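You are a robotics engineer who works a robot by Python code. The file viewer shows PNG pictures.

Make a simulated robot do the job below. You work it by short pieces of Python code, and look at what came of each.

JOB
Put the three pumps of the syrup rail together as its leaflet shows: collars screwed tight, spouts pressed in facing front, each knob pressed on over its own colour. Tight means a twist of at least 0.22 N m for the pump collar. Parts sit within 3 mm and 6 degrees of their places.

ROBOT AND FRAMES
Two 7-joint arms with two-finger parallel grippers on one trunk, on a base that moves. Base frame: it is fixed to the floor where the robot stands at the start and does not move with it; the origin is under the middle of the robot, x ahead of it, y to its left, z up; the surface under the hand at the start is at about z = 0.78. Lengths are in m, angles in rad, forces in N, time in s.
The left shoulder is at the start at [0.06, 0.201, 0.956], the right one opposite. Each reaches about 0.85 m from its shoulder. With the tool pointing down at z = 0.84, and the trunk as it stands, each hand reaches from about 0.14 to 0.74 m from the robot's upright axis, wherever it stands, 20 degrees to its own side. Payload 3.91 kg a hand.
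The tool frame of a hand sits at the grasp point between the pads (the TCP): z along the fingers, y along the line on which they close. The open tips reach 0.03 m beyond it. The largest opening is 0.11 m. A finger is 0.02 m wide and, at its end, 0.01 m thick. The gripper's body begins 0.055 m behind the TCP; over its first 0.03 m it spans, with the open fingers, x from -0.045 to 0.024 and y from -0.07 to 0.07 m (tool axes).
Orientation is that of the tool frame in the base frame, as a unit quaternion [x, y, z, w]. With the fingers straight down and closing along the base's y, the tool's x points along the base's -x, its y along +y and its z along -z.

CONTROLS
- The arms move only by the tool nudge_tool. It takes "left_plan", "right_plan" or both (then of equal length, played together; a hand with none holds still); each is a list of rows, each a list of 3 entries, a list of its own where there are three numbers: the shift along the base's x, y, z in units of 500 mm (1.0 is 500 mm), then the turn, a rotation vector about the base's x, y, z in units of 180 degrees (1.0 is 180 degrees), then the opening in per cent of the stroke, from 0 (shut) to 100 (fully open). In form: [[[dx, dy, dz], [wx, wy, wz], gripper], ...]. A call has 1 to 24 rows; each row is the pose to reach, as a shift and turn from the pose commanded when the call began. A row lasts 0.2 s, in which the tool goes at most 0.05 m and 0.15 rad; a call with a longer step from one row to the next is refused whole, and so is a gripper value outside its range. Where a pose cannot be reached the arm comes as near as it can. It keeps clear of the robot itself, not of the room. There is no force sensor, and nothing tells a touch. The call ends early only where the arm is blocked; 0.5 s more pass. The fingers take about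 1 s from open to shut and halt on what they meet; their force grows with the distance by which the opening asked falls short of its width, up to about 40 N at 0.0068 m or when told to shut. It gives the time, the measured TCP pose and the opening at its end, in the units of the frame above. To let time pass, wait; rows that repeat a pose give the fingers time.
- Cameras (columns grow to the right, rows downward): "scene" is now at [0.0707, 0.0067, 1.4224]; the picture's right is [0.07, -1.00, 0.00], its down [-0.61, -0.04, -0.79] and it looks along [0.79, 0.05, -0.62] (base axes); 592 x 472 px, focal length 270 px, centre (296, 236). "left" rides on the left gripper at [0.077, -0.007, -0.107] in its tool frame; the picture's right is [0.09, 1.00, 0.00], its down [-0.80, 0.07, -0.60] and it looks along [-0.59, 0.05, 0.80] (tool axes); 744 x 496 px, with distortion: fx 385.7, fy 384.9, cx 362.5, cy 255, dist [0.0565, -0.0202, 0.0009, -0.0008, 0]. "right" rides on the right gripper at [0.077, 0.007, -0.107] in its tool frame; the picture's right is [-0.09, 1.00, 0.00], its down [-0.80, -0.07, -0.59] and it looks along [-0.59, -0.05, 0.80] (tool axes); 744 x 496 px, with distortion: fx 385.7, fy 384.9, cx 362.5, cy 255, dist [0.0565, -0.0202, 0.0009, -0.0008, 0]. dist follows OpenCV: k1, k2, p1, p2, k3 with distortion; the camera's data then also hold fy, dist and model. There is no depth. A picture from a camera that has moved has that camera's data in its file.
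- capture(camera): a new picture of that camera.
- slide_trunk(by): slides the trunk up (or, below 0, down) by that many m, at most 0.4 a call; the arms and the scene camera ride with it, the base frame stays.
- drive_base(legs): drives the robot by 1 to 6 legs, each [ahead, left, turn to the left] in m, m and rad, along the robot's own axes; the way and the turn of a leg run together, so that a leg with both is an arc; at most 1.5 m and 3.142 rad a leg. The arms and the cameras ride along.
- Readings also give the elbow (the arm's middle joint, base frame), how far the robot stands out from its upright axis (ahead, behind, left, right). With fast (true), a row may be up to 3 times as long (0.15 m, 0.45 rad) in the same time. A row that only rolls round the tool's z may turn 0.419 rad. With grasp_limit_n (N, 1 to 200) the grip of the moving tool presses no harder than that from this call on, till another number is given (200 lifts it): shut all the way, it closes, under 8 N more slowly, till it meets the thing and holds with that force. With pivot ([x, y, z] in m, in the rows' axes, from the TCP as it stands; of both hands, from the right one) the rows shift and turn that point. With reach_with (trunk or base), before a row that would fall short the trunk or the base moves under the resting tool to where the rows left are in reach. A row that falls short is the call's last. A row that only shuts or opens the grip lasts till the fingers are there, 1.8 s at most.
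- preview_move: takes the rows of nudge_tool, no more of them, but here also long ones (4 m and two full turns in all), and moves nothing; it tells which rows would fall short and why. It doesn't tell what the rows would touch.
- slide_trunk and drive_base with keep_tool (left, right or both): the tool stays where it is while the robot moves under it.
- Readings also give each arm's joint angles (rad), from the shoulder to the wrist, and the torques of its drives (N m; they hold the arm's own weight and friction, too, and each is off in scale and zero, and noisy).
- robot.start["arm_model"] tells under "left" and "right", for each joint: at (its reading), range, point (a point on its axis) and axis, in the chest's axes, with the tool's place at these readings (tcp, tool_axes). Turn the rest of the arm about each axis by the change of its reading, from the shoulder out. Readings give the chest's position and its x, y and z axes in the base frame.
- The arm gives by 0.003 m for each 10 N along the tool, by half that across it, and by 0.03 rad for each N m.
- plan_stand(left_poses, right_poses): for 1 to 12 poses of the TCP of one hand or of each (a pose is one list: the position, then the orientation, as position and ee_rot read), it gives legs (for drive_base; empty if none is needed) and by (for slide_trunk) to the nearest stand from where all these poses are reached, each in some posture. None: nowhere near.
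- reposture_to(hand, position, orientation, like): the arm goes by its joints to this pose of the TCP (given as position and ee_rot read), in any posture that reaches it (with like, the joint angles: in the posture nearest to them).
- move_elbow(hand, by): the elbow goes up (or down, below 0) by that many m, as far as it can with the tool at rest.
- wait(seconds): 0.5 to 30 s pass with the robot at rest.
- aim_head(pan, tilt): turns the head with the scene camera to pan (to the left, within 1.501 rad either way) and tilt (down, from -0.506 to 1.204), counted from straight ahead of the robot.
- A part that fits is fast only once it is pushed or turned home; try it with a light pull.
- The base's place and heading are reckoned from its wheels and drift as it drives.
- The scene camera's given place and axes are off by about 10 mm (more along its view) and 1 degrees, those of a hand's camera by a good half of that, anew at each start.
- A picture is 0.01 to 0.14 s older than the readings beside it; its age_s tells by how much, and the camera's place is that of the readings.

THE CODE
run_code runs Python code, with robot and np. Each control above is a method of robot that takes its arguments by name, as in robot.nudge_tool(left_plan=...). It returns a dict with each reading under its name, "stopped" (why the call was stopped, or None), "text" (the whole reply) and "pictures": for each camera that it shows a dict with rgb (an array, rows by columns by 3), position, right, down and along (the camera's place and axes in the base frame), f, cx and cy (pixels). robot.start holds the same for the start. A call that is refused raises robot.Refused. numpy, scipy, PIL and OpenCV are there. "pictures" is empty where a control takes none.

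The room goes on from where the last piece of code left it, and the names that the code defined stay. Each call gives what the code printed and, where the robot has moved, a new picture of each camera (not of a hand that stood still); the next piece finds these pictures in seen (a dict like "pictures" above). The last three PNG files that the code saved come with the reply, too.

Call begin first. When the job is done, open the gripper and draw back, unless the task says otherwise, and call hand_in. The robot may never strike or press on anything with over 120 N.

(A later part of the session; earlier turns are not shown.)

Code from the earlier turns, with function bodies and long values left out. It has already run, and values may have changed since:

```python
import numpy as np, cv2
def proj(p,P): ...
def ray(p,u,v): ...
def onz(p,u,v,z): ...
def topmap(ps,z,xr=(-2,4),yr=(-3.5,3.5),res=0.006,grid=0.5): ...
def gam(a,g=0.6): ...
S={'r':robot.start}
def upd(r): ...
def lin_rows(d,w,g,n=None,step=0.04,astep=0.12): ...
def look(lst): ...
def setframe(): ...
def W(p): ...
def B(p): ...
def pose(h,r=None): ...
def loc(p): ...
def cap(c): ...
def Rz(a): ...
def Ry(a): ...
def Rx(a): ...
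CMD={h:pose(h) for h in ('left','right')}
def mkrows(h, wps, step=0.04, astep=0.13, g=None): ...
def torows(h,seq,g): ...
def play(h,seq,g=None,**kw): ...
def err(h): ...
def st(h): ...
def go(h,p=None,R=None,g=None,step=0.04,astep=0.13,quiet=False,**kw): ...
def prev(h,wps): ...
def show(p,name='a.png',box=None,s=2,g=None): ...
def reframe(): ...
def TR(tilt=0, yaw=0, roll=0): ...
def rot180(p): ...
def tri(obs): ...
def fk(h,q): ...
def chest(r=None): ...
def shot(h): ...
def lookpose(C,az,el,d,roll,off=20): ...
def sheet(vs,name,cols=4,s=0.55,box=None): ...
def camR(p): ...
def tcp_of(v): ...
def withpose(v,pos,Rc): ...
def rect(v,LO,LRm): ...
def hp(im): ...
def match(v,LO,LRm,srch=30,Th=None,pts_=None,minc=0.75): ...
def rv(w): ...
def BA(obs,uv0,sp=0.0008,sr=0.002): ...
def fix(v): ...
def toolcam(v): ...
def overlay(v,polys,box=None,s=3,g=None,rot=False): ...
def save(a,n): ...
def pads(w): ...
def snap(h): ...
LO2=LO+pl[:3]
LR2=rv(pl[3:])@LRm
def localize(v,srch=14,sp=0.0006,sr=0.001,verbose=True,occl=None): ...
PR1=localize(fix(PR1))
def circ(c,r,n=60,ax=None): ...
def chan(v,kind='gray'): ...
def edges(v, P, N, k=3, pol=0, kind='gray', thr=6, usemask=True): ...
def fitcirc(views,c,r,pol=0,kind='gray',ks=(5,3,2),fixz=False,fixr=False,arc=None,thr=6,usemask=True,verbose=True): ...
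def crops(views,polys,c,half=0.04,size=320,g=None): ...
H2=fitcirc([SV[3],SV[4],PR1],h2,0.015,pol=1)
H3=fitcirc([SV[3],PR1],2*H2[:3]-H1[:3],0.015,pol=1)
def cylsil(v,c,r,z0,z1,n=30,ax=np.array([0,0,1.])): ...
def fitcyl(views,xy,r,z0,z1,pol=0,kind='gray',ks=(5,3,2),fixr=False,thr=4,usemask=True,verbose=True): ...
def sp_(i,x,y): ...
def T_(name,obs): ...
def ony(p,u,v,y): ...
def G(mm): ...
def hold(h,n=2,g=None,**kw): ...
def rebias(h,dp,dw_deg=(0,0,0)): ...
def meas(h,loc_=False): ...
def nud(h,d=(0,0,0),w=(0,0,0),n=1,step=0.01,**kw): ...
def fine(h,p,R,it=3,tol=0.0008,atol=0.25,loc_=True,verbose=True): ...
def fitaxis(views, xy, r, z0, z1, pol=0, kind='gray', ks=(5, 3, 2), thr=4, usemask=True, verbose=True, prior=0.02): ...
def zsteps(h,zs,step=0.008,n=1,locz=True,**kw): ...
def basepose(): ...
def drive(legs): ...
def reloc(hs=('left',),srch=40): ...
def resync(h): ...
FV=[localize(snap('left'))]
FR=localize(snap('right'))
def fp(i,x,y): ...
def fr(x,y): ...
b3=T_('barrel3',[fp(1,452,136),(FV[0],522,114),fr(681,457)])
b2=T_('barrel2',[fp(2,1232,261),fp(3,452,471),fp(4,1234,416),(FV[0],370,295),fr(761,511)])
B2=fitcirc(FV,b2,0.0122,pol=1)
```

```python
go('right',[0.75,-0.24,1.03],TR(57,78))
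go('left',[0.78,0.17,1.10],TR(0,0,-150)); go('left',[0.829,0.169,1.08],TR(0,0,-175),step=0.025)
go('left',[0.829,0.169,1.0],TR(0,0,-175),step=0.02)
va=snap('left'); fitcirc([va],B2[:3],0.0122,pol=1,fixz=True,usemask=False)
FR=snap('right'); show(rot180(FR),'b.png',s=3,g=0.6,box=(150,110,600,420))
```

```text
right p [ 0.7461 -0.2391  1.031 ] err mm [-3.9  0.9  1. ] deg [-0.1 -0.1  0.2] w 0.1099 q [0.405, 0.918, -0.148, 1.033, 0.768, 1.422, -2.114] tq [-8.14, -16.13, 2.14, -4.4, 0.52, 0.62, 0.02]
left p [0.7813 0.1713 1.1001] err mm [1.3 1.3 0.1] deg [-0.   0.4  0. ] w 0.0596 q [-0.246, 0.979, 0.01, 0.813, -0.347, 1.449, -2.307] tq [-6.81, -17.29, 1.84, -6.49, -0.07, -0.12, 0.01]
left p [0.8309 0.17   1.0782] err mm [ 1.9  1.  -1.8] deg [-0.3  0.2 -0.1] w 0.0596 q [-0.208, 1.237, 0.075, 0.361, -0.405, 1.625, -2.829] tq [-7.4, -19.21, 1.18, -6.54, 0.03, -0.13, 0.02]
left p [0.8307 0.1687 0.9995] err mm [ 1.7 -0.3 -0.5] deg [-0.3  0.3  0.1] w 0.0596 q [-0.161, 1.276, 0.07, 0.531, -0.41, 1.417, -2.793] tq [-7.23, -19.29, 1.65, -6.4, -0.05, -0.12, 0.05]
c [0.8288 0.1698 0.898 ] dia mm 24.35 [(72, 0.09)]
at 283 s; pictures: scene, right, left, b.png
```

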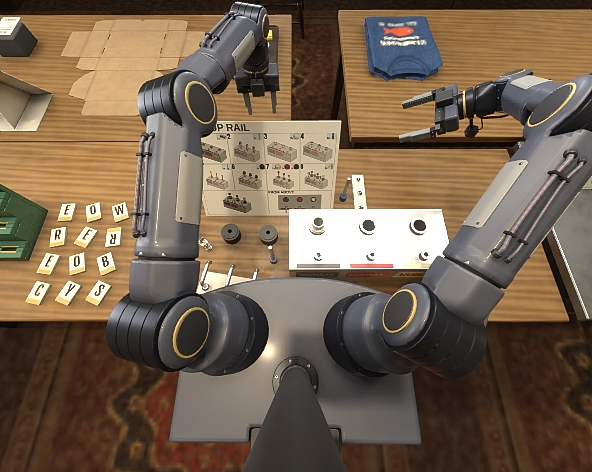

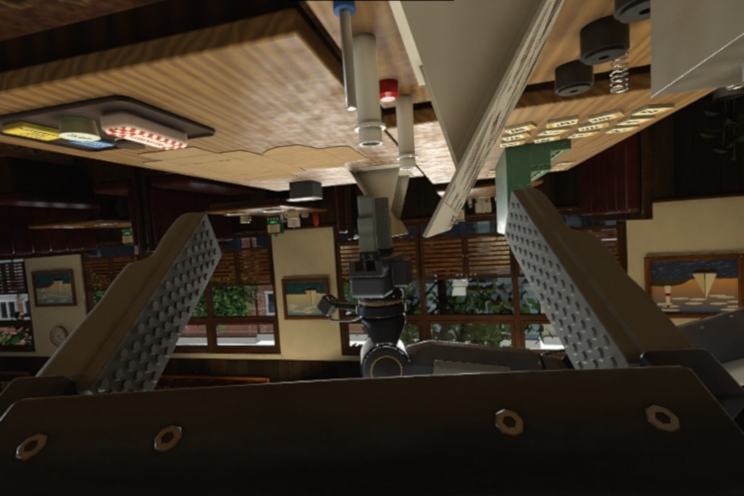

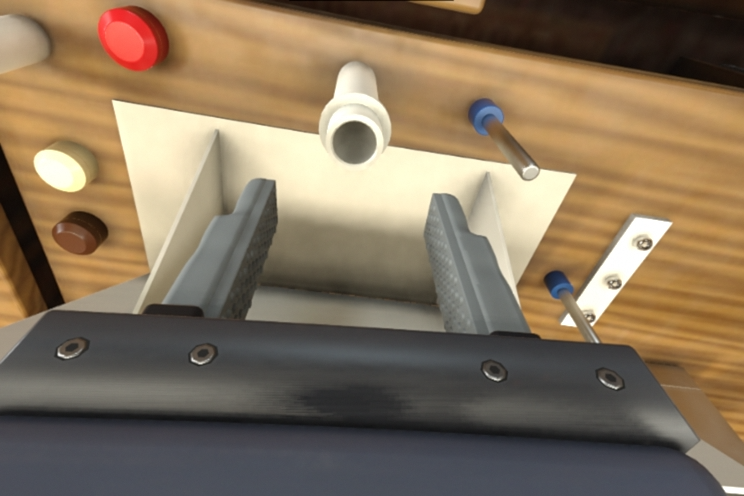

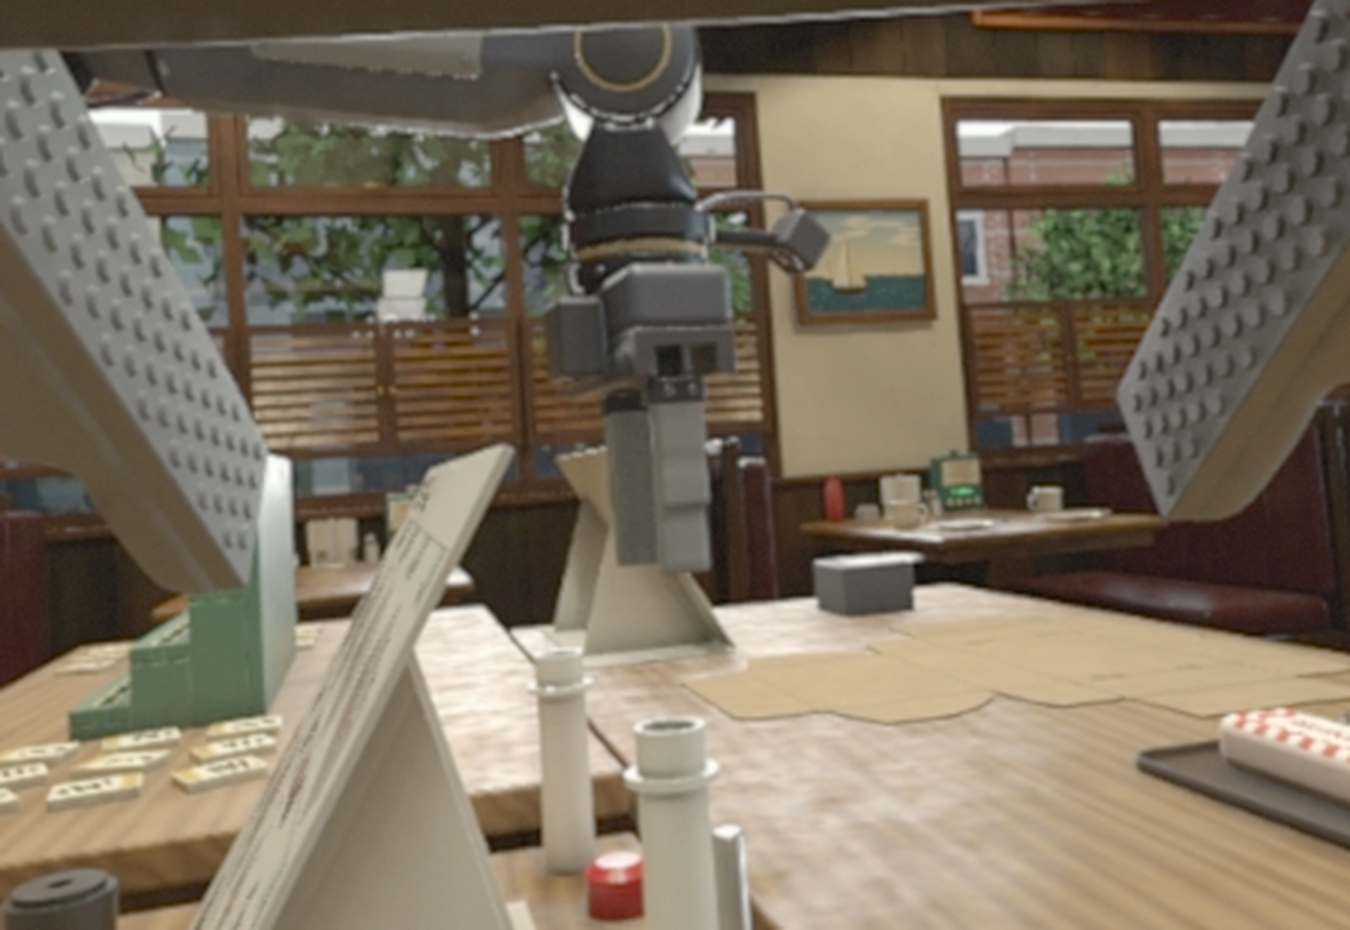

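```python
def rel_circle(h,c,r,pol=1,kind='gray',**kw):
    v=snap(h); x=fitcirc([v],c,r,pol=pol,kind=kind,fixz=True,usemask=False,**kw)
    d=x[:3]-v['tp']; print('  rel mm',(d*1000).round(1)); return d,v,x
def pick_barrel(c,R):
    go('left',[c[0],c[1],0.935],R,step=0.02); hold('left',1)
    d,v,x=rel_circle('left',[c[0],c[1],0.897],0.0123)
    assert np.abs(d[:2]).max()<0.006
    nud('left',[d[0],d[1],-0.0155-d[2]],step=0.012,n=2); st('left')
    d,v,x=rel_circle('left',x[:3],0.0123)
    if np.abs(d[:2]).max()>0.0007:
        nud('left',[d[0],d[1],0]); d,v,x=rel_circle('left',x[:3],0.0123)
    return v
v=pick_barrel([0.8285,0.169],TR(0,0,-175))
FR=snap('right'); show(rot180(FR),'b.png',s=3,g=0.6,box=(150,110,600,420))
```

```text
left p [0.8275 0.17   0.9346] err mm [-1.   1.  -0.4] deg [-0.3  0.3  0.1] w 0.0596 q [-0.126, 1.347, 0.065, 0.588, -0.421, 1.285, -2.779] tq [-7.56, -18.91, 1.42, -6.64, -0.02, 0.0, -0.03]
c [0.8282 0.1698 0.897 ] dia mm 25.0 [(72, 0.15)]
  rel mm [  0.3   0.3 -39. ]
left p [0.8277 0.171  0.9581] err mm [-1.1  1.7 -0.4] deg [-0.3  0.3 -0. ] w 0.0596 q [-0.136, 1.306, 0.068, 0.6, -0.419, 1.316, -2.779] tq [-6.82, -18.55, 1.56, -6.84, -0.02, 0.03, -0.01]
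c [0.8291 0.1693 0.897 ] dia mm 24.6 [(72, 0.09)]
  rel mm [  2.7  -0.9 -60.8]
c [0.8284 0.1701 0.897 ] dia mm 25.03 [(70, 0.12)]
  rel mm [ -1.7  -0.1 -62.6]
at 287 s; pictures: scene, left, b.png
```

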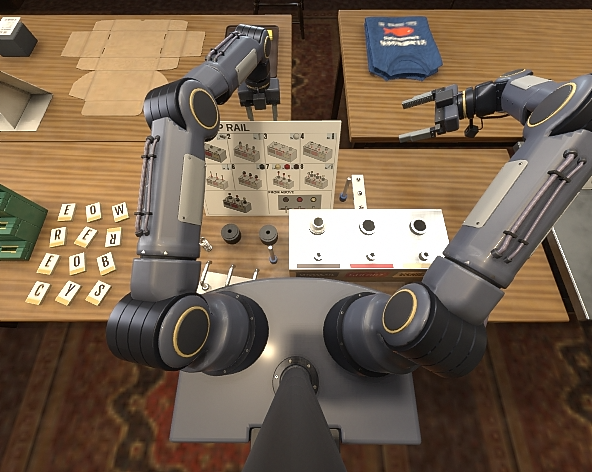

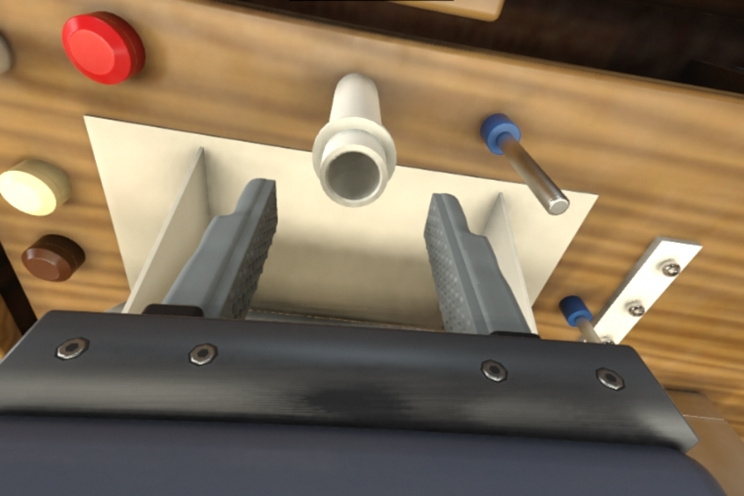

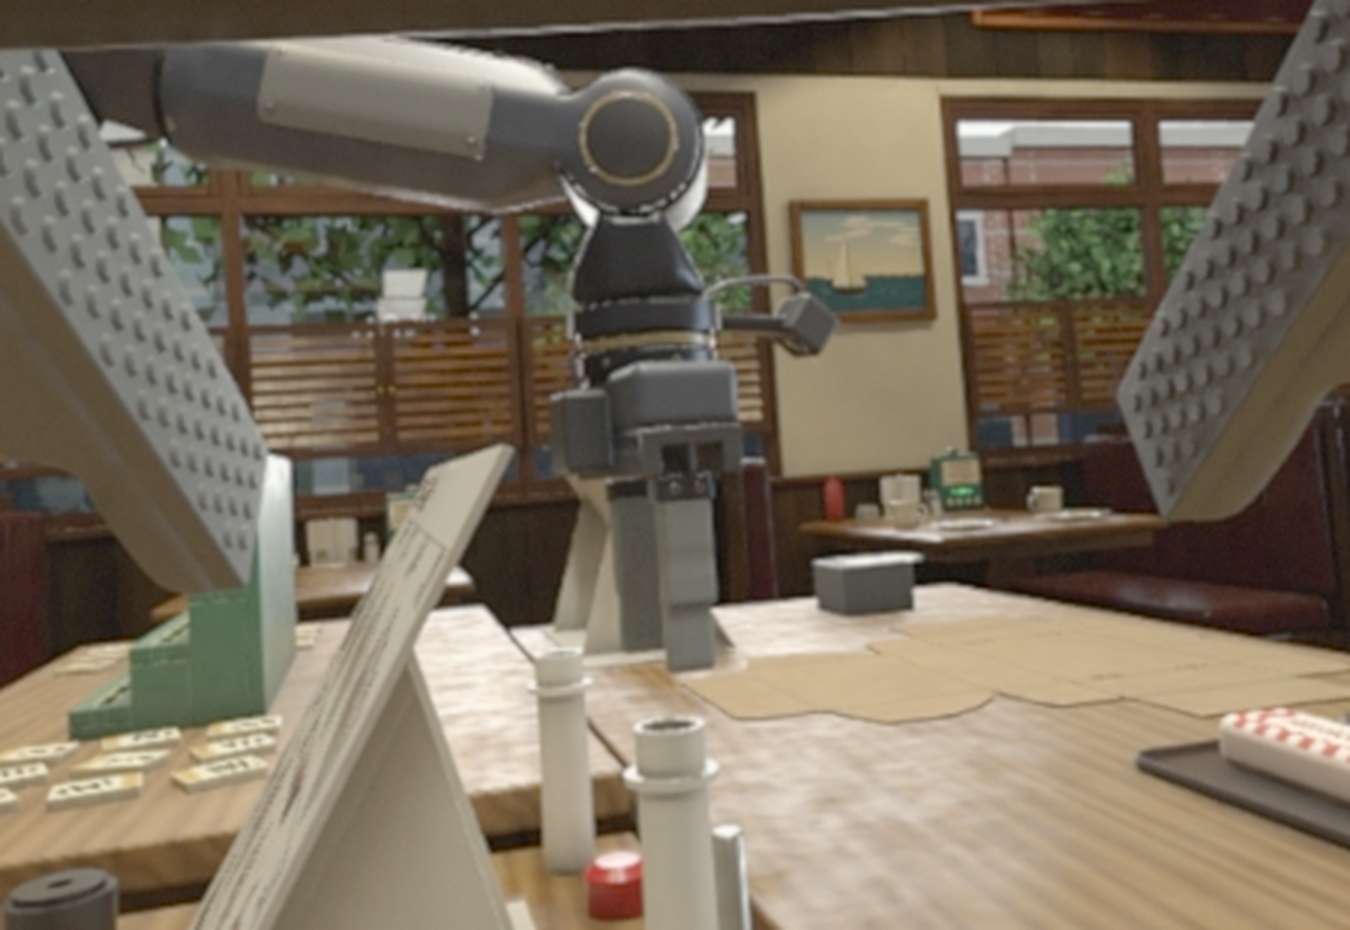

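```python
def pick_barrel(c,R):
    go('left',[c[0],c[1],0.935],R,step=0.02); hold('left',1)
    d,v,x=rel_circle('left',[c[0],c[1],0.897],0.0123)
    assert np.abs(d[:2]).max()<0.006
    nud('left',[d[0],d[1],0.9128-CMD['left'][0][2]],step=0.012,n=2); st('left')
    d,v,x=rel_circle('left',x[:3],0.0123)
    if np.abs(d[:2]).max()>0.0008:
        nud('left',[0.8*d[0],0.8*d[1],0]); d,v,x=rel_circle('left',x[:3],0.0123)
    return v
v=pick_barrel([0.8287,0.169],TR(0,0,-175))
FR=snap('right'); show(rot180(FR),'b.png',s=3,g=0.6,box=(150,110,600,420))
```

```text
left p [0.8288 0.1711 0.9351] err mm [0.1 2.1 0.1] deg [-0.3  0.2  0.1] w 0.0596 q [-0.124, 1.346, 0.065, 0.586, -0.422, 1.286, -2.78] tq [-7.51, -19.36, 1.65, -6.31, -0.03, -0.06, 0.02]
c [0.8286 0.169  0.897 ] dia mm 24.69 [(71, 0.14)]
  rel mm [  1.4  -0.7 -37.8]
left p [0.8302 0.1701 0.9131] err mm [0.1 1.8 0.3] deg [-0.4  0.1 -0. ] w 0.0596 q [-0.113, 1.391, 0.063, 0.565, -0.426, 1.26, -2.782] tq [-7.16, -19.56, 1.56, -5.91, -0.02, -0.18, -0.01]
c [0.8286 0.1686 0.897 ] dia mm 24.81 [(72, 0.16)]
  rel mm [ -0.3  -0.2 -15.5]
at 289 s; pictures: scene, left, b.png
```

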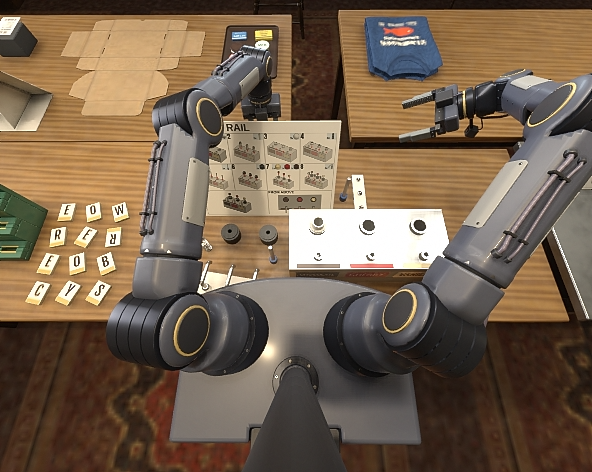

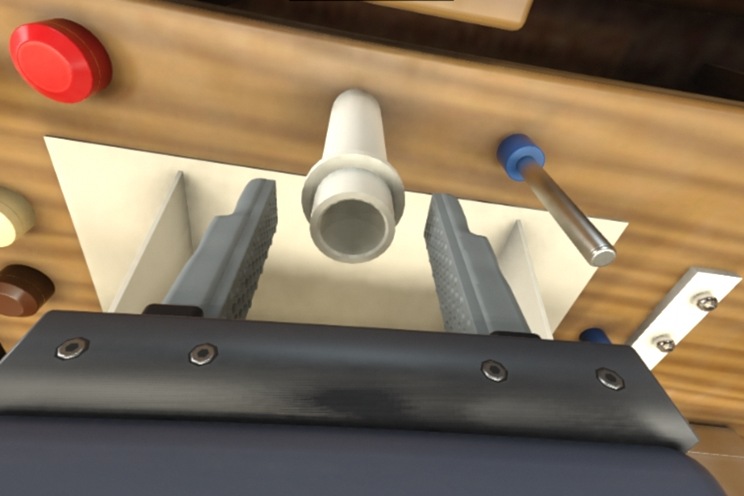

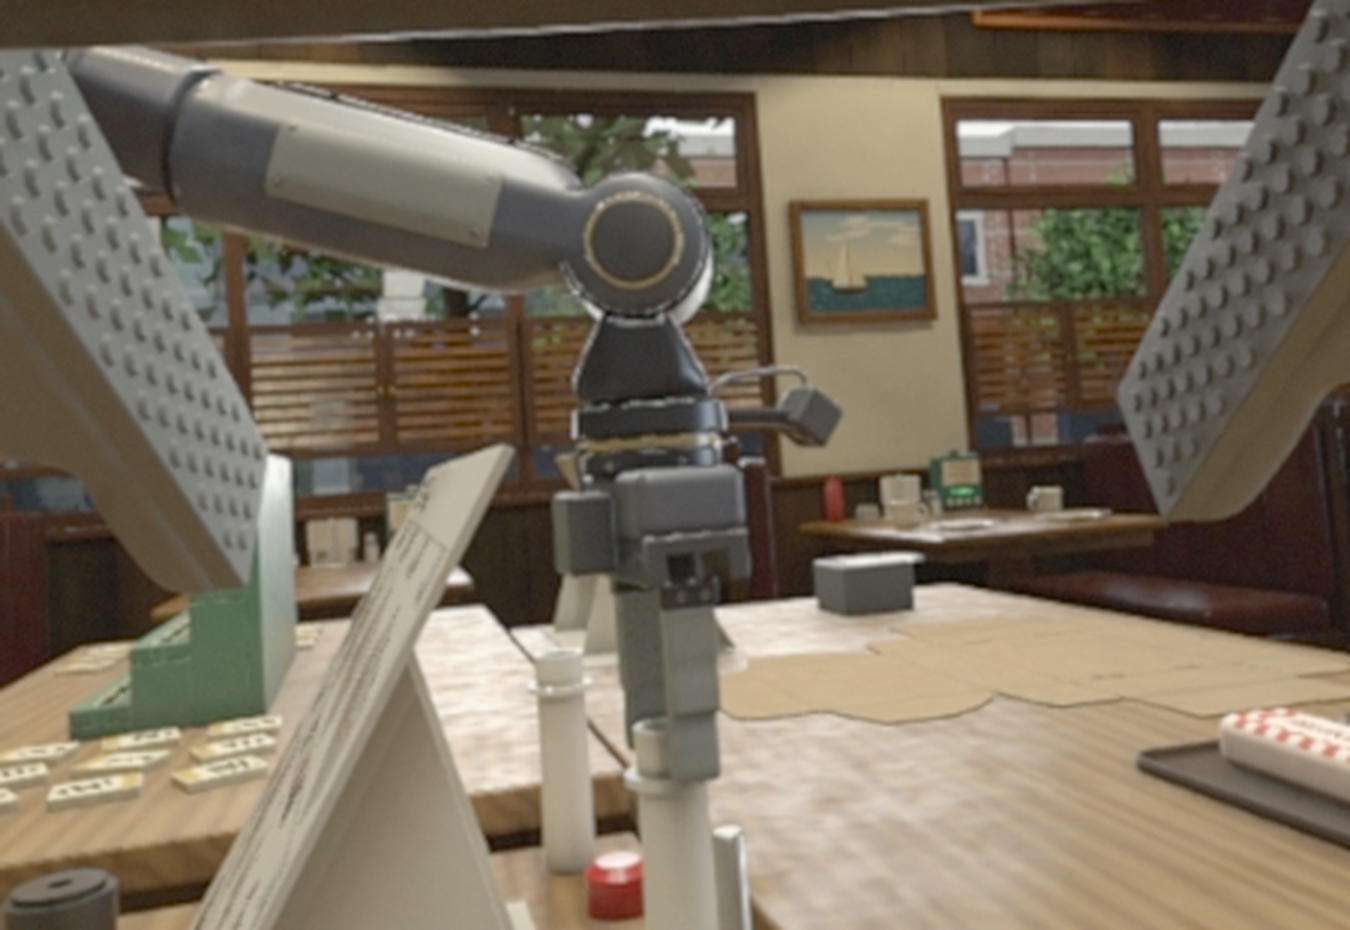

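```python
hold('left',1,g=G(38)); hold('left',3,g=0,grasp_limit_n=30); st('left')
assert 0.029<S['r']['left_grip_width']<0.033
nud('left',[0,0,0.03]); v1=snap('left')
go('left',[0.826,0.169,1.08],None,step=0.025)
prev('left',[([0.81,0.30,1.09],TR(0,0,-130)),([0.78,0.445,1.09],TR(0,0,-90)),([0.55,0.445,1.11],TR(0,0,-40))])
sheet([v1,snap('left')],'a.png',cols=2,s=2.6,box=(200,60,520,340))
```

```text
left p [0.8303 0.1701 0.9127] err mm [ 0.2  1.8 -0.1] deg [-0.1  0.4  0.1] w 0.0308 q [-0.115, 1.395, 0.063, 0.557, -0.426, 1.269, -2.784] tq [-7.0, -17.94, 1.36, -6.22, -0.07, -0.17, -0.05]
left p [0.826  0.1699 1.0799] err mm [-0.   0.9 -0.1] deg [-0.1  0.3 -0. ] w 0.0308 q [-0.208, 1.215, 0.08, 0.412, -0.412, 1.602, -2.813] tq [-7.35, -18.6, 1.19, -6.86, -0.07, -0.08, -0.04]
every row is in reach
at 294 s; pictures: scene, left, a.png
```

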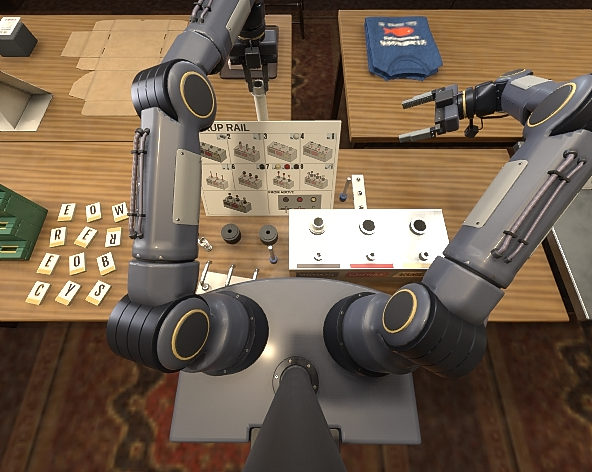

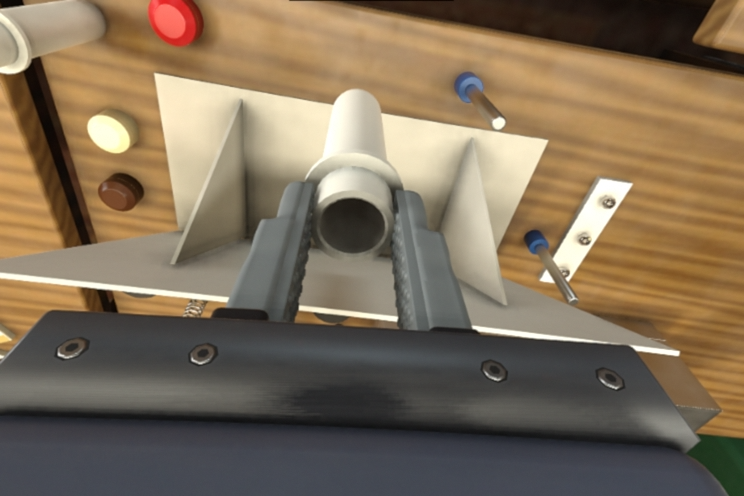

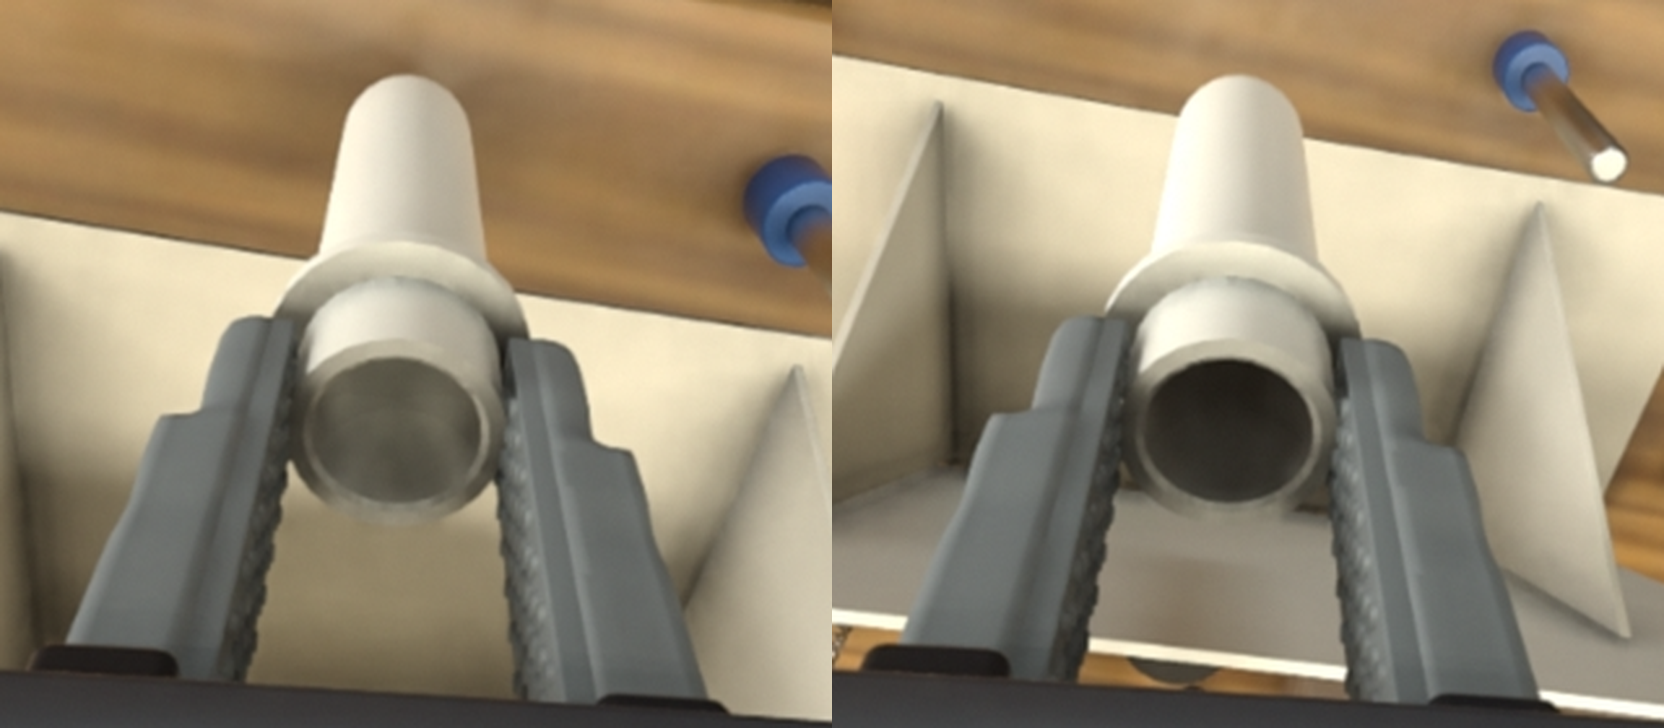

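```python
go('right',[0.62,-0.36,1.08],TR(45,70)); go('right',[0.47,-0.33,1.06],TR(30,60)); vh1=localize(snap('right'))
go('right',[0.44,-0.42,1.03],TR(45,68)); vh2=localize(snap('right'))
go('left',[0.81,0.30,1.09],TR(0,0,-130),step=0.03); go('left',[0.78,0.445,1.09],TR(0,0,-90),step=0.03); go('left',[0.55,0.445,1.12],TR(0,0,-40),step=0.03)
go('left',[0.50,0.1,1.14],TR(0,0,-20),step=0.03)
H3b=fitcirc([vh1,vh2,PR1],H3[:3],H3[3],pol=1); H2b=fitcirc([vh1,vh2,PR1],H2[:3],H2[3],pol=1)
prev('left',[([0.49,-0.13,1.13],TR(0,0,-20)),([0.486,-0.26,1.10],TR(0,0,-20)),([0.486,-0.26,0.96],TR(0,0,-20))])
```

```text
right p [ 0.6173 -0.3578  1.0813] err mm [-2.7  2.2  1.3] deg [ 0.2 -0.2 -0.1] w 0.1099 q [0.517, 0.541, -0.316, 1.347, 0.628, 1.429, -2.208] tq [-6.12, -12.56, 1.24, -4.31, 0.37, 0.69, 0.03]
right p [ 0.4651 -0.3312  1.0613] err mm [-4.9 -1.2  1.3] deg [ 0.3 -0.3  0.2] w 0.1099 q [0.461, 0.106, -0.431, 1.977, 0.375, 1.021, -2.173] tq [-3.22, -6.89, 1.38, -3.58, 0.2, 0.51, 0.0]
loc n 63 d mm [-0.47 -0.79  0.28] deg [ 0.   -0.01 -0.06] res 0.11
right p [ 0.4357 -0.4201  1.0286] err mm [-4.3 -0.1 -1.4] deg [ 0.2 -0.   0.2] w 0.1099 q [0.813, 0.449, -0.469, 1.614, 0.574, 1.466, -2.676] tq [-3.07, -11.75, 0.1, -2.85, 0.27, 0.88, 0.01]
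loc n 19 d mm [ 0.51 -0.81 -0.02] deg [-0.03 -0.01 -0.05] res 0.1
left p [0.811  0.3023 1.0884] err mm [ 1.   2.3 -1.6] deg [0.1 0.2 0.1] w 0.0308 q [-0.037, 1.012, -0.019, 0.642, -0.335, 1.503, -2.217] tq [-7.2, -18.14, 1.45, -7.05, -0.13, -0.15, 0.03]
left p [0.7803 0.4455 1.0905] err mm [0.3 0.5 0.5] deg [ 0.  -0.  -0.1] w 0.0304 q [0.162, 0.908, -0.119, 0.679, -0.248, 1.477, -1.794] tq [-6.75, -17.26, 0.89, -7.53, -0.02, 0.04, 0.02]
left p [0.5509 0.4467 1.1228] err mm [0.9 1.7 2.8] deg [ 0.3 -0.2 -0.1] w 0.0304 q [-0.012, 0.183, -0.367, 1.724, -0.295, 1.134, -0.935] tq [-2.81, -8.02, 1.8, -6.57, 0.02, 0.06, -0.03]
left p [0.5007 0.1023 1.1412] err mm [0.7 2.3 1.2] deg [-0.   0.1 -0.2] w 0.0304 q [-0.698, 0.342, -0.049, 1.864, -0.283, 1.166, 0.438] tq [-2.52, -7.83, 1.96, -6.12, 0.03, -0.14, -0.08]
c [ 0.4858 -0.2607  0.9238] dia mm 34.04 [(71, 0.46), (72, 0.35), (69, 0.3)]
c [ 0.4841 -0.1261  0.9237] dia mm 33.83 [(72, 0.28), (72, 0.55), (72, 0.19)]
every row is in reach
at 307 s; pictures: scene, right, left
```

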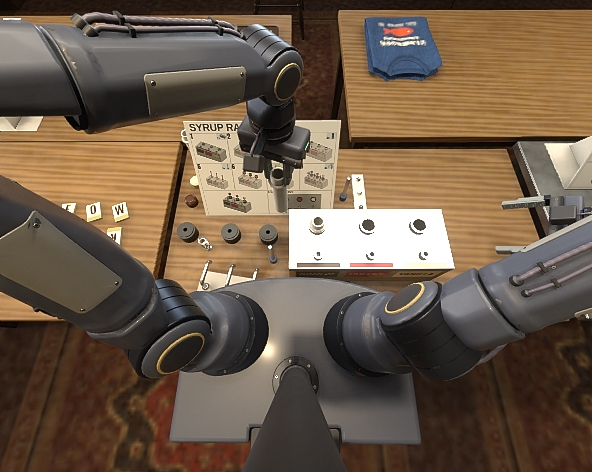

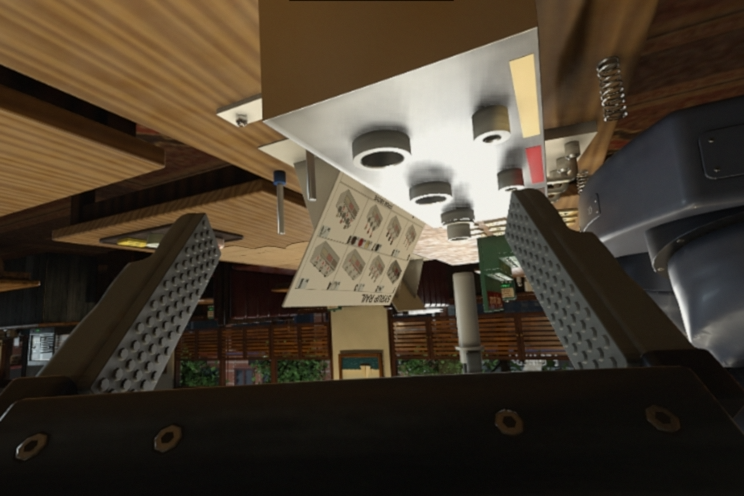

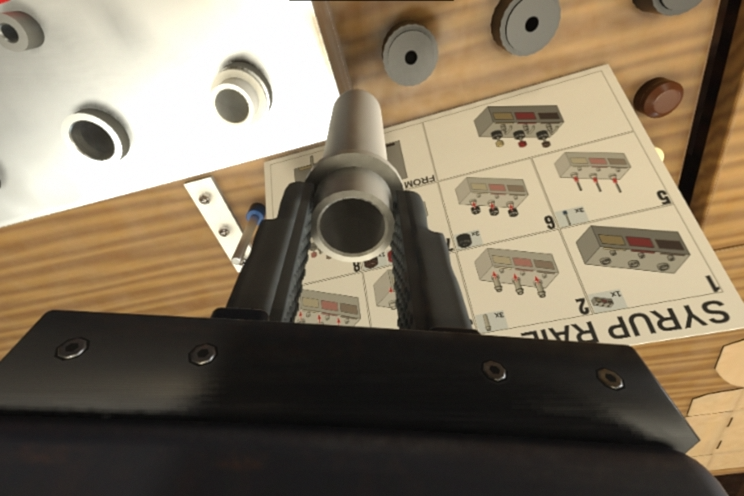

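```python
HOLE=[np.array([0.4825,0.0086,0.9235]),np.array([0.4841,-0.1262,0.9235]),np.array([0.4858,-0.261,0.9235])]
def shiftview(v,c,r,pol=1,kind='gray',arc=None,lat_only=False,ks=(3,2),thr=6):
    # translate view so that the known circle (c,r) fits
    x=fitcirc([v],c,r,pol=pol,kind=kind,fixz=True,fixr=True,arc=arc,usemask=False,verbose=False,ks=ks,thr=thr)
    d=np.append(np.asarray(c[:2])-x[:2],0); print('  view shift mm',(d*1000).round(2))
    q=dict(v); q['position']=v['position']+d; q['tp']=v['tp']+d; return q
def barrel_off(Hc,z0=0.945):
    vl=localize(snap('left')); vr=localize(snap('right'))
    vl=shiftview(vl,Hc,0.017,arc=(-1,0.1)); vr=shiftview(vr,Hc,0.017,arc=(-1,-0.2))
    ax=fitaxis([vl,vr],Hc[:2],0.0158,z0,1.0); off=ax[:2]-Hc[:2]; print('off mm',(off*1000).round(2),'tcp',vl['tp'])
    axv=np.array([ax[2],ax[3],1]); P=[circ(Hc,0.017),circ([ax[0],ax[1],z0],ax[4])]
    sheet(crops([vl,vr],P,Hc+[0,0,0.02],0.045,700),'a.png',cols=2,s=1)
    return off,ax,vl,vr
go('left',[0.49,-0.13,1.13],TR(0,0,-20),step=0.03); go('left',[HOLE[2][0],HOLE[2][1],1.10],None,step=0.03)
go('left',[HOLE[2][0],HOLE[2][1],1.085],None,step=0.01); hold('left')
off,ax,vl,vr=barrel_off(HOLE[2])
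```

```text
left p [ 0.4887 -0.1292  1.1305] err mm [-1.3  0.8  0.5] deg [ 0.1  0.  -0.2] w 0.0304 q [-0.979, 0.866, 0.047, 1.299, -0.225, 1.285, 0.756] tq [-3.32, -13.94, 1.78, -7.05, -0.02, -0.04, -0.01]
left p [ 0.4864 -0.2584  1.0996] err mm [ 0.6  2.6 -0.4] deg [-0.   0.1 -0.2] w 0.0304 q [-1.087, 1.283, 0.058, 0.698, -0.206, 1.478, 0.81] tq [-3.36, -18.31, 1.04, -7.16, -0.01, -0.05, -0.02]
left p [ 0.4862 -0.2602  1.0844] err mm [ 0.4  0.8 -0.6] deg [ 0.1  0.1 -0.2] w 0.0304 q [-1.086, 1.295, 0.056, 0.719, -0.208, 1.445, 0.815] tq [-3.85, -18.87, 1.11, -6.97, 0.01, -0.09, 0.01]
loc n 17 d mm [-0.57 -0.43 -0.85] deg [ 0.03  0.08 -0.02] res 0.07
loc n 12 d mm [ 0.67 -0.32  0.62] deg [ 0.05 -0.03 -0.06] res 0.07
  view shift mm [-0.46 -0.12  0.  ]
  view shift mm [-0.03  0.63  0.  ]
axis xy [ 0.4848 -0.261 ] tilt deg [0.23 0.05] dia 31.48 [(40, 0.11), (40, 0.1), (40, 0.12), (14, 0.4)]
off mm [-0.99  0.  ] tcp [ 0.4853 -0.2608  1.085 ]
at 314 s; pictures: scene, left, a.png
```

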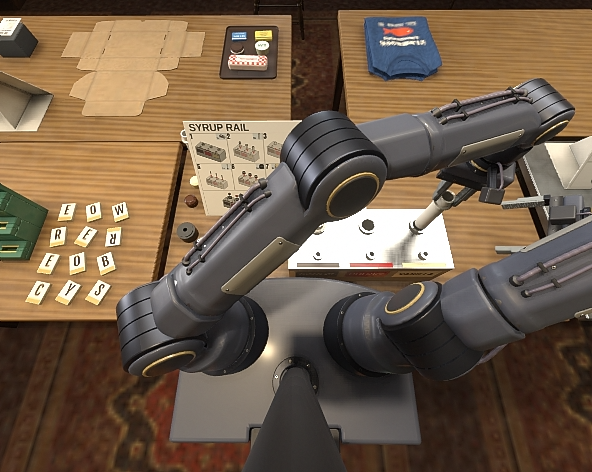

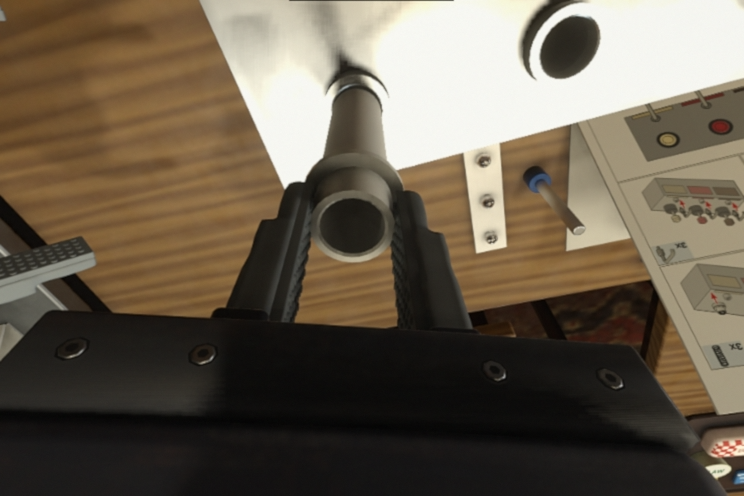

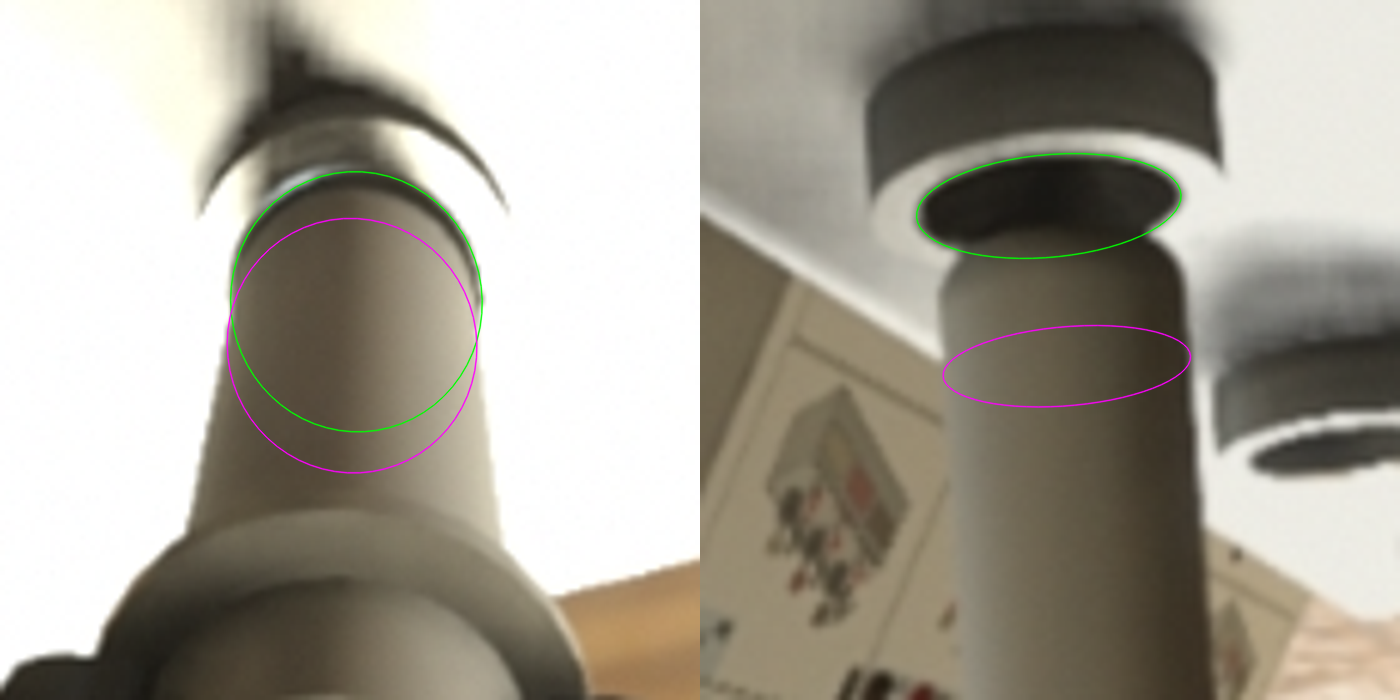

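```python
def insert_barrel(Hc,off):
    nud('left',[-off[0],-off[1],0])
    for z in [1.06,1.03,1.0,0.975,0.965]:
        v=zsteps('left',[z],locz=False)
        p,_=pose('left')
        if p[2]-z>0.003: print('BLOCKED?'); return
    zsteps('left',[0.9605,0.958],step=0.003,locz=False)
    vr=snap('right'); sheet(crops([vr],[circ(Hc,0.0215)],Hc+[0,0,0.01],0.04,700),'a.png',cols=1,s=1)
insert_barrel(HOLE[2],off)
```

```text
cmd z 1.0600 meas [ 0.4874 -0.2603  1.0605] lag mm 0.5 n 0 tq [-3.84, -18.81, 1.1, -7.47, 0.0, 0.03, -0.03] w 0.0304
cmd z 1.0300 meas [ 0.4875 -0.2606  1.0308] lag mm 0.8 n 0 tq [-3.22, -19.09, 1.11, -6.91, -0.02, -0.1, -0.04] w 0.0304
cmd z 1.0000 meas [ 0.4873 -0.2592  1.0015] lag mm 1.5 n 0 tq [-3.71, -18.51, 0.77, -6.84, -0.15, 0.1, -0.01] w 0.0304
cmd z 0.9750 meas [ 0.4878 -0.2597  0.9758] lag mm 0.8 n 0 tq [-3.8, -18.68, 0.81, -6.63, -0.12, -0.02, 0.02] w 0.0304
cmd z 0.9650 meas [ 0.4868 -0.2605  0.9644] lag mm -0.6 n 0 tq [-3.76, -18.79, 0.96, -6.9, -0.17, 0.11, 0.05] w 0.0304
cmd z 0.9605 meas [ 0.4866 -0.2605  0.9629] lag mm 2.4 n 0 tq [-3.56, -18.17, 1.27, -6.2, -0.05, -0.07, -0.02] w 0.0304
cmd z 0.9580 meas [ 0.4874 -0.2603  0.9624] lag mm 4.4 n 0 tq [-3.45, -14.61, 1.37, -4.65, 0.31, -0.15, -0.05] w 0.0304
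at 321 s; pictures: scene, left, a.png
```

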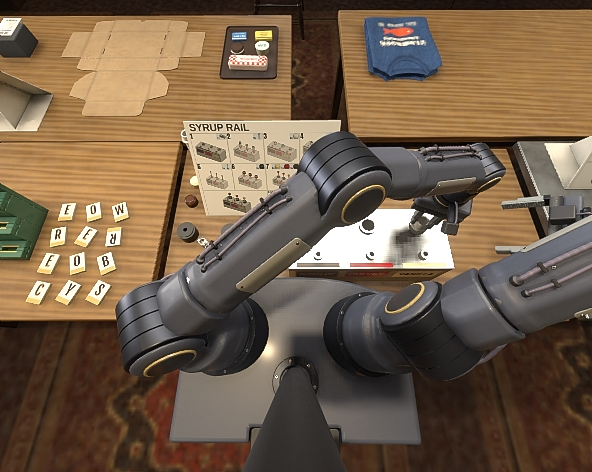

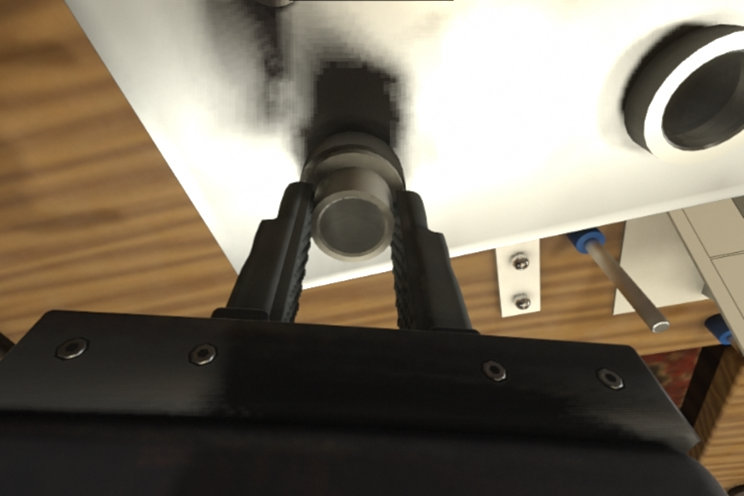

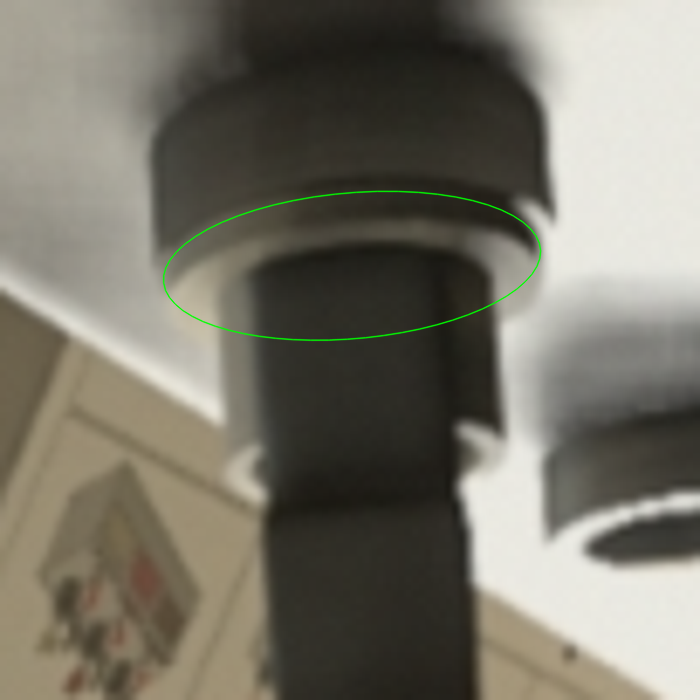

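```python
nud('left',[0,0,0.003]); hold('left',2,g=G(60)); nud('left',[0,0,0.08],step=0.025)
vl=localize(snap('left')); vr=localize(snap('right'))
BT3=fitcirc([vl,vr],[*HOLE[2][:2],0.947],0.0122,pol=1)
go('left',[0.52,0.0,1.12],TR(0,0,-30)); go('left',[0.62,0.40,1.12],TR(0,0,-90))
prev('left',[([0.79,0.43,1.09],TR(0,0,-135)),([0.812,0.42,1.05],TR(0,0,-135)),([0.812,0.42,0.912],TR(0,0,-135))])
go('left',[0.79,0.43,1.09],TR(0,0,-135)); go('left',[0.812,0.42,1.05],None,step=0.025); go('left',[0.812,0.42,0.99],None,step=0.02)
d,v,x=rel_circle('left',[0.812,0.4205,0.897],0.0123)
```

```text
loc n 8 d mm [-0.2  -1.34 -0.63] deg [-0.05  0.05 -0.02] res 0.12
loc n 16 d mm [ 0.69 -0.26  0.63] deg [ 0.03 -0.04 -0.07] res 0.11
c [ 0.486  -0.2604  0.947 ] dia mm 24.46 [(71, 0.15), (72, 0.39)]
left p [0.5193 0.0033 1.1205] err mm [-0.7  3.3  0.5] deg [-0.  -0.2  0.2] w 0.0594 q [-0.773, 0.604, 0.023, 1.653, -0.284, 1.15, 0.424] tq [-3.97, -10.4, 1.8, -6.52, -0.06, 0.08, 0.05]
left p [0.6206 0.4017 1.1197] err mm [ 0.6  1.7 -0.3] deg [-0.1 -0.1  0.3] w 0.0594 q [0.134, 0.353, -0.033, 1.548, -0.358, 1.201, -1.609] tq [-4.39, -10.86, 2.33, -6.58, -0.03, 0.06, 0.05]
every row is in reach
left p [0.7884 0.4318 1.0893] err mm [-1.6  1.8 -0.7] deg [-0.2  0.1 -0.1] w 0.0594 q [0.213, 0.944, 0.113, 0.632, -0.435, 1.52, -2.499] tq [-6.3, -18.46, 1.97, -6.38, -0.1, -0.12, -0.03]
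left p [0.8114 0.4203 1.0486] err mm [-0.6  0.3 -1.4] deg [-0.2  0.  -0. ] w 0.0594 q [0.206, 1.068, 0.108, 0.527, -0.438, 1.499, -2.494] tq [-6.8, -18.94, 1.54, -6.08, -0.06, -0.18, 0.02]
left p [0.8114 0.4212 0.9898] err mm [-0.6  1.2 -0.2] deg [-0.3 -0.   0.1] w 0.0594 q [0.241, 1.119, 0.105, 0.604, -0.443, 1.367, -2.478] tq [-6.79, -19.22, 1.95, -6.14, -0.04, -0.17, 0.0]
c [0.8143 0.4215 0.897 ] dia mm 24.6 [(72, 0.11)]
  rel mm [  2.    0.7 -92.4]
at 333 s; pictures: scene, left
```

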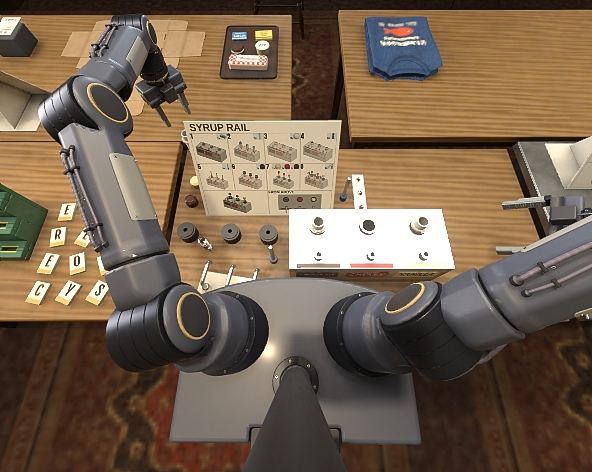

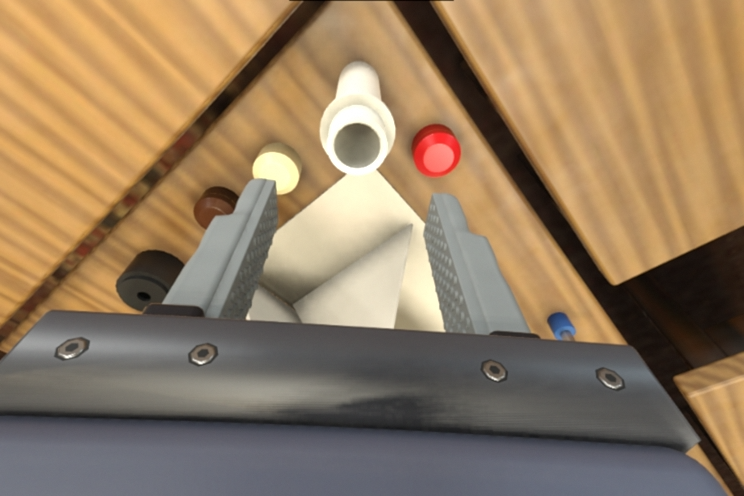

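```python
KV=[v]
v=pick_barrel([0.8135,0.421],TR(0,0,-135)); KV.append(v)
hold('left',1,g=G(38)); hold('left',3,g=0,grasp_limit_n=30); st('left')
assert 0.029<S['r']['left_grip_width']<0.033
nud('left',[0,0,0.03]); v1=snap('left')
go('left',[0.81,0.425,1.06],None,step=0.025)
sheet([v1,snap('left')],'a.png',cols=2,s=2.6,box=(200,60,520,340))
```

```text
left p [0.8142 0.4232 0.9334] err mm [ 0.7  2.2 -1.6] deg [-0.3  0.1 -0. ] w 0.0594 q [0.271, 1.204, 0.099, 0.6, -0.449, 1.279, -2.48] tq [-6.71, -18.59, 1.64, -6.19, -0.1, -0.13, -0.01]
c [0.8141 0.4212 0.897 ] dia mm 24.59 [(72, 0.08)]
  rel mm [  0.4  -1.  -36. ]
left p [0.8151 0.4208 0.9124] err mm [ 1.2  0.8 -0.4] deg [-0.3 -0.   0.1] w 0.0594 q [0.278, 1.241, 0.096, 0.593, -0.45, 1.248, -2.478] tq [-7.28, -19.4, 1.54, -5.99, -0.01, -0.04, 0.04]
c [0.814  0.4212 0.897 ] dia mm 24.67 [(72, 0.12)]
  rel mm [ -0.2   0.4 -15.6]
left p [0.8154 0.4203 0.9128] err mm [1.4 0.3 0. ] deg [0.1 0.2 0.1] w 0.0293 q [0.274, 1.246, 0.094, 0.583, -0.452, 1.258, -2.477] tq [-6.74, -18.27, 1.48, -5.59, 0.07, -0.1, -0.03]
left p [0.8115 0.425  1.0604] err mm [ 1.5 -0.   0.4] deg [-0.   0.3  0.1] w 0.0293 q [0.201, 1.072, 0.105, 0.48, -0.438, 1.541, -2.508] tq [-7.2, -18.84, 1.32, -6.89, -0.07, -0.11, -0.03]
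at 341 s; pictures: scene, left, a.png
```

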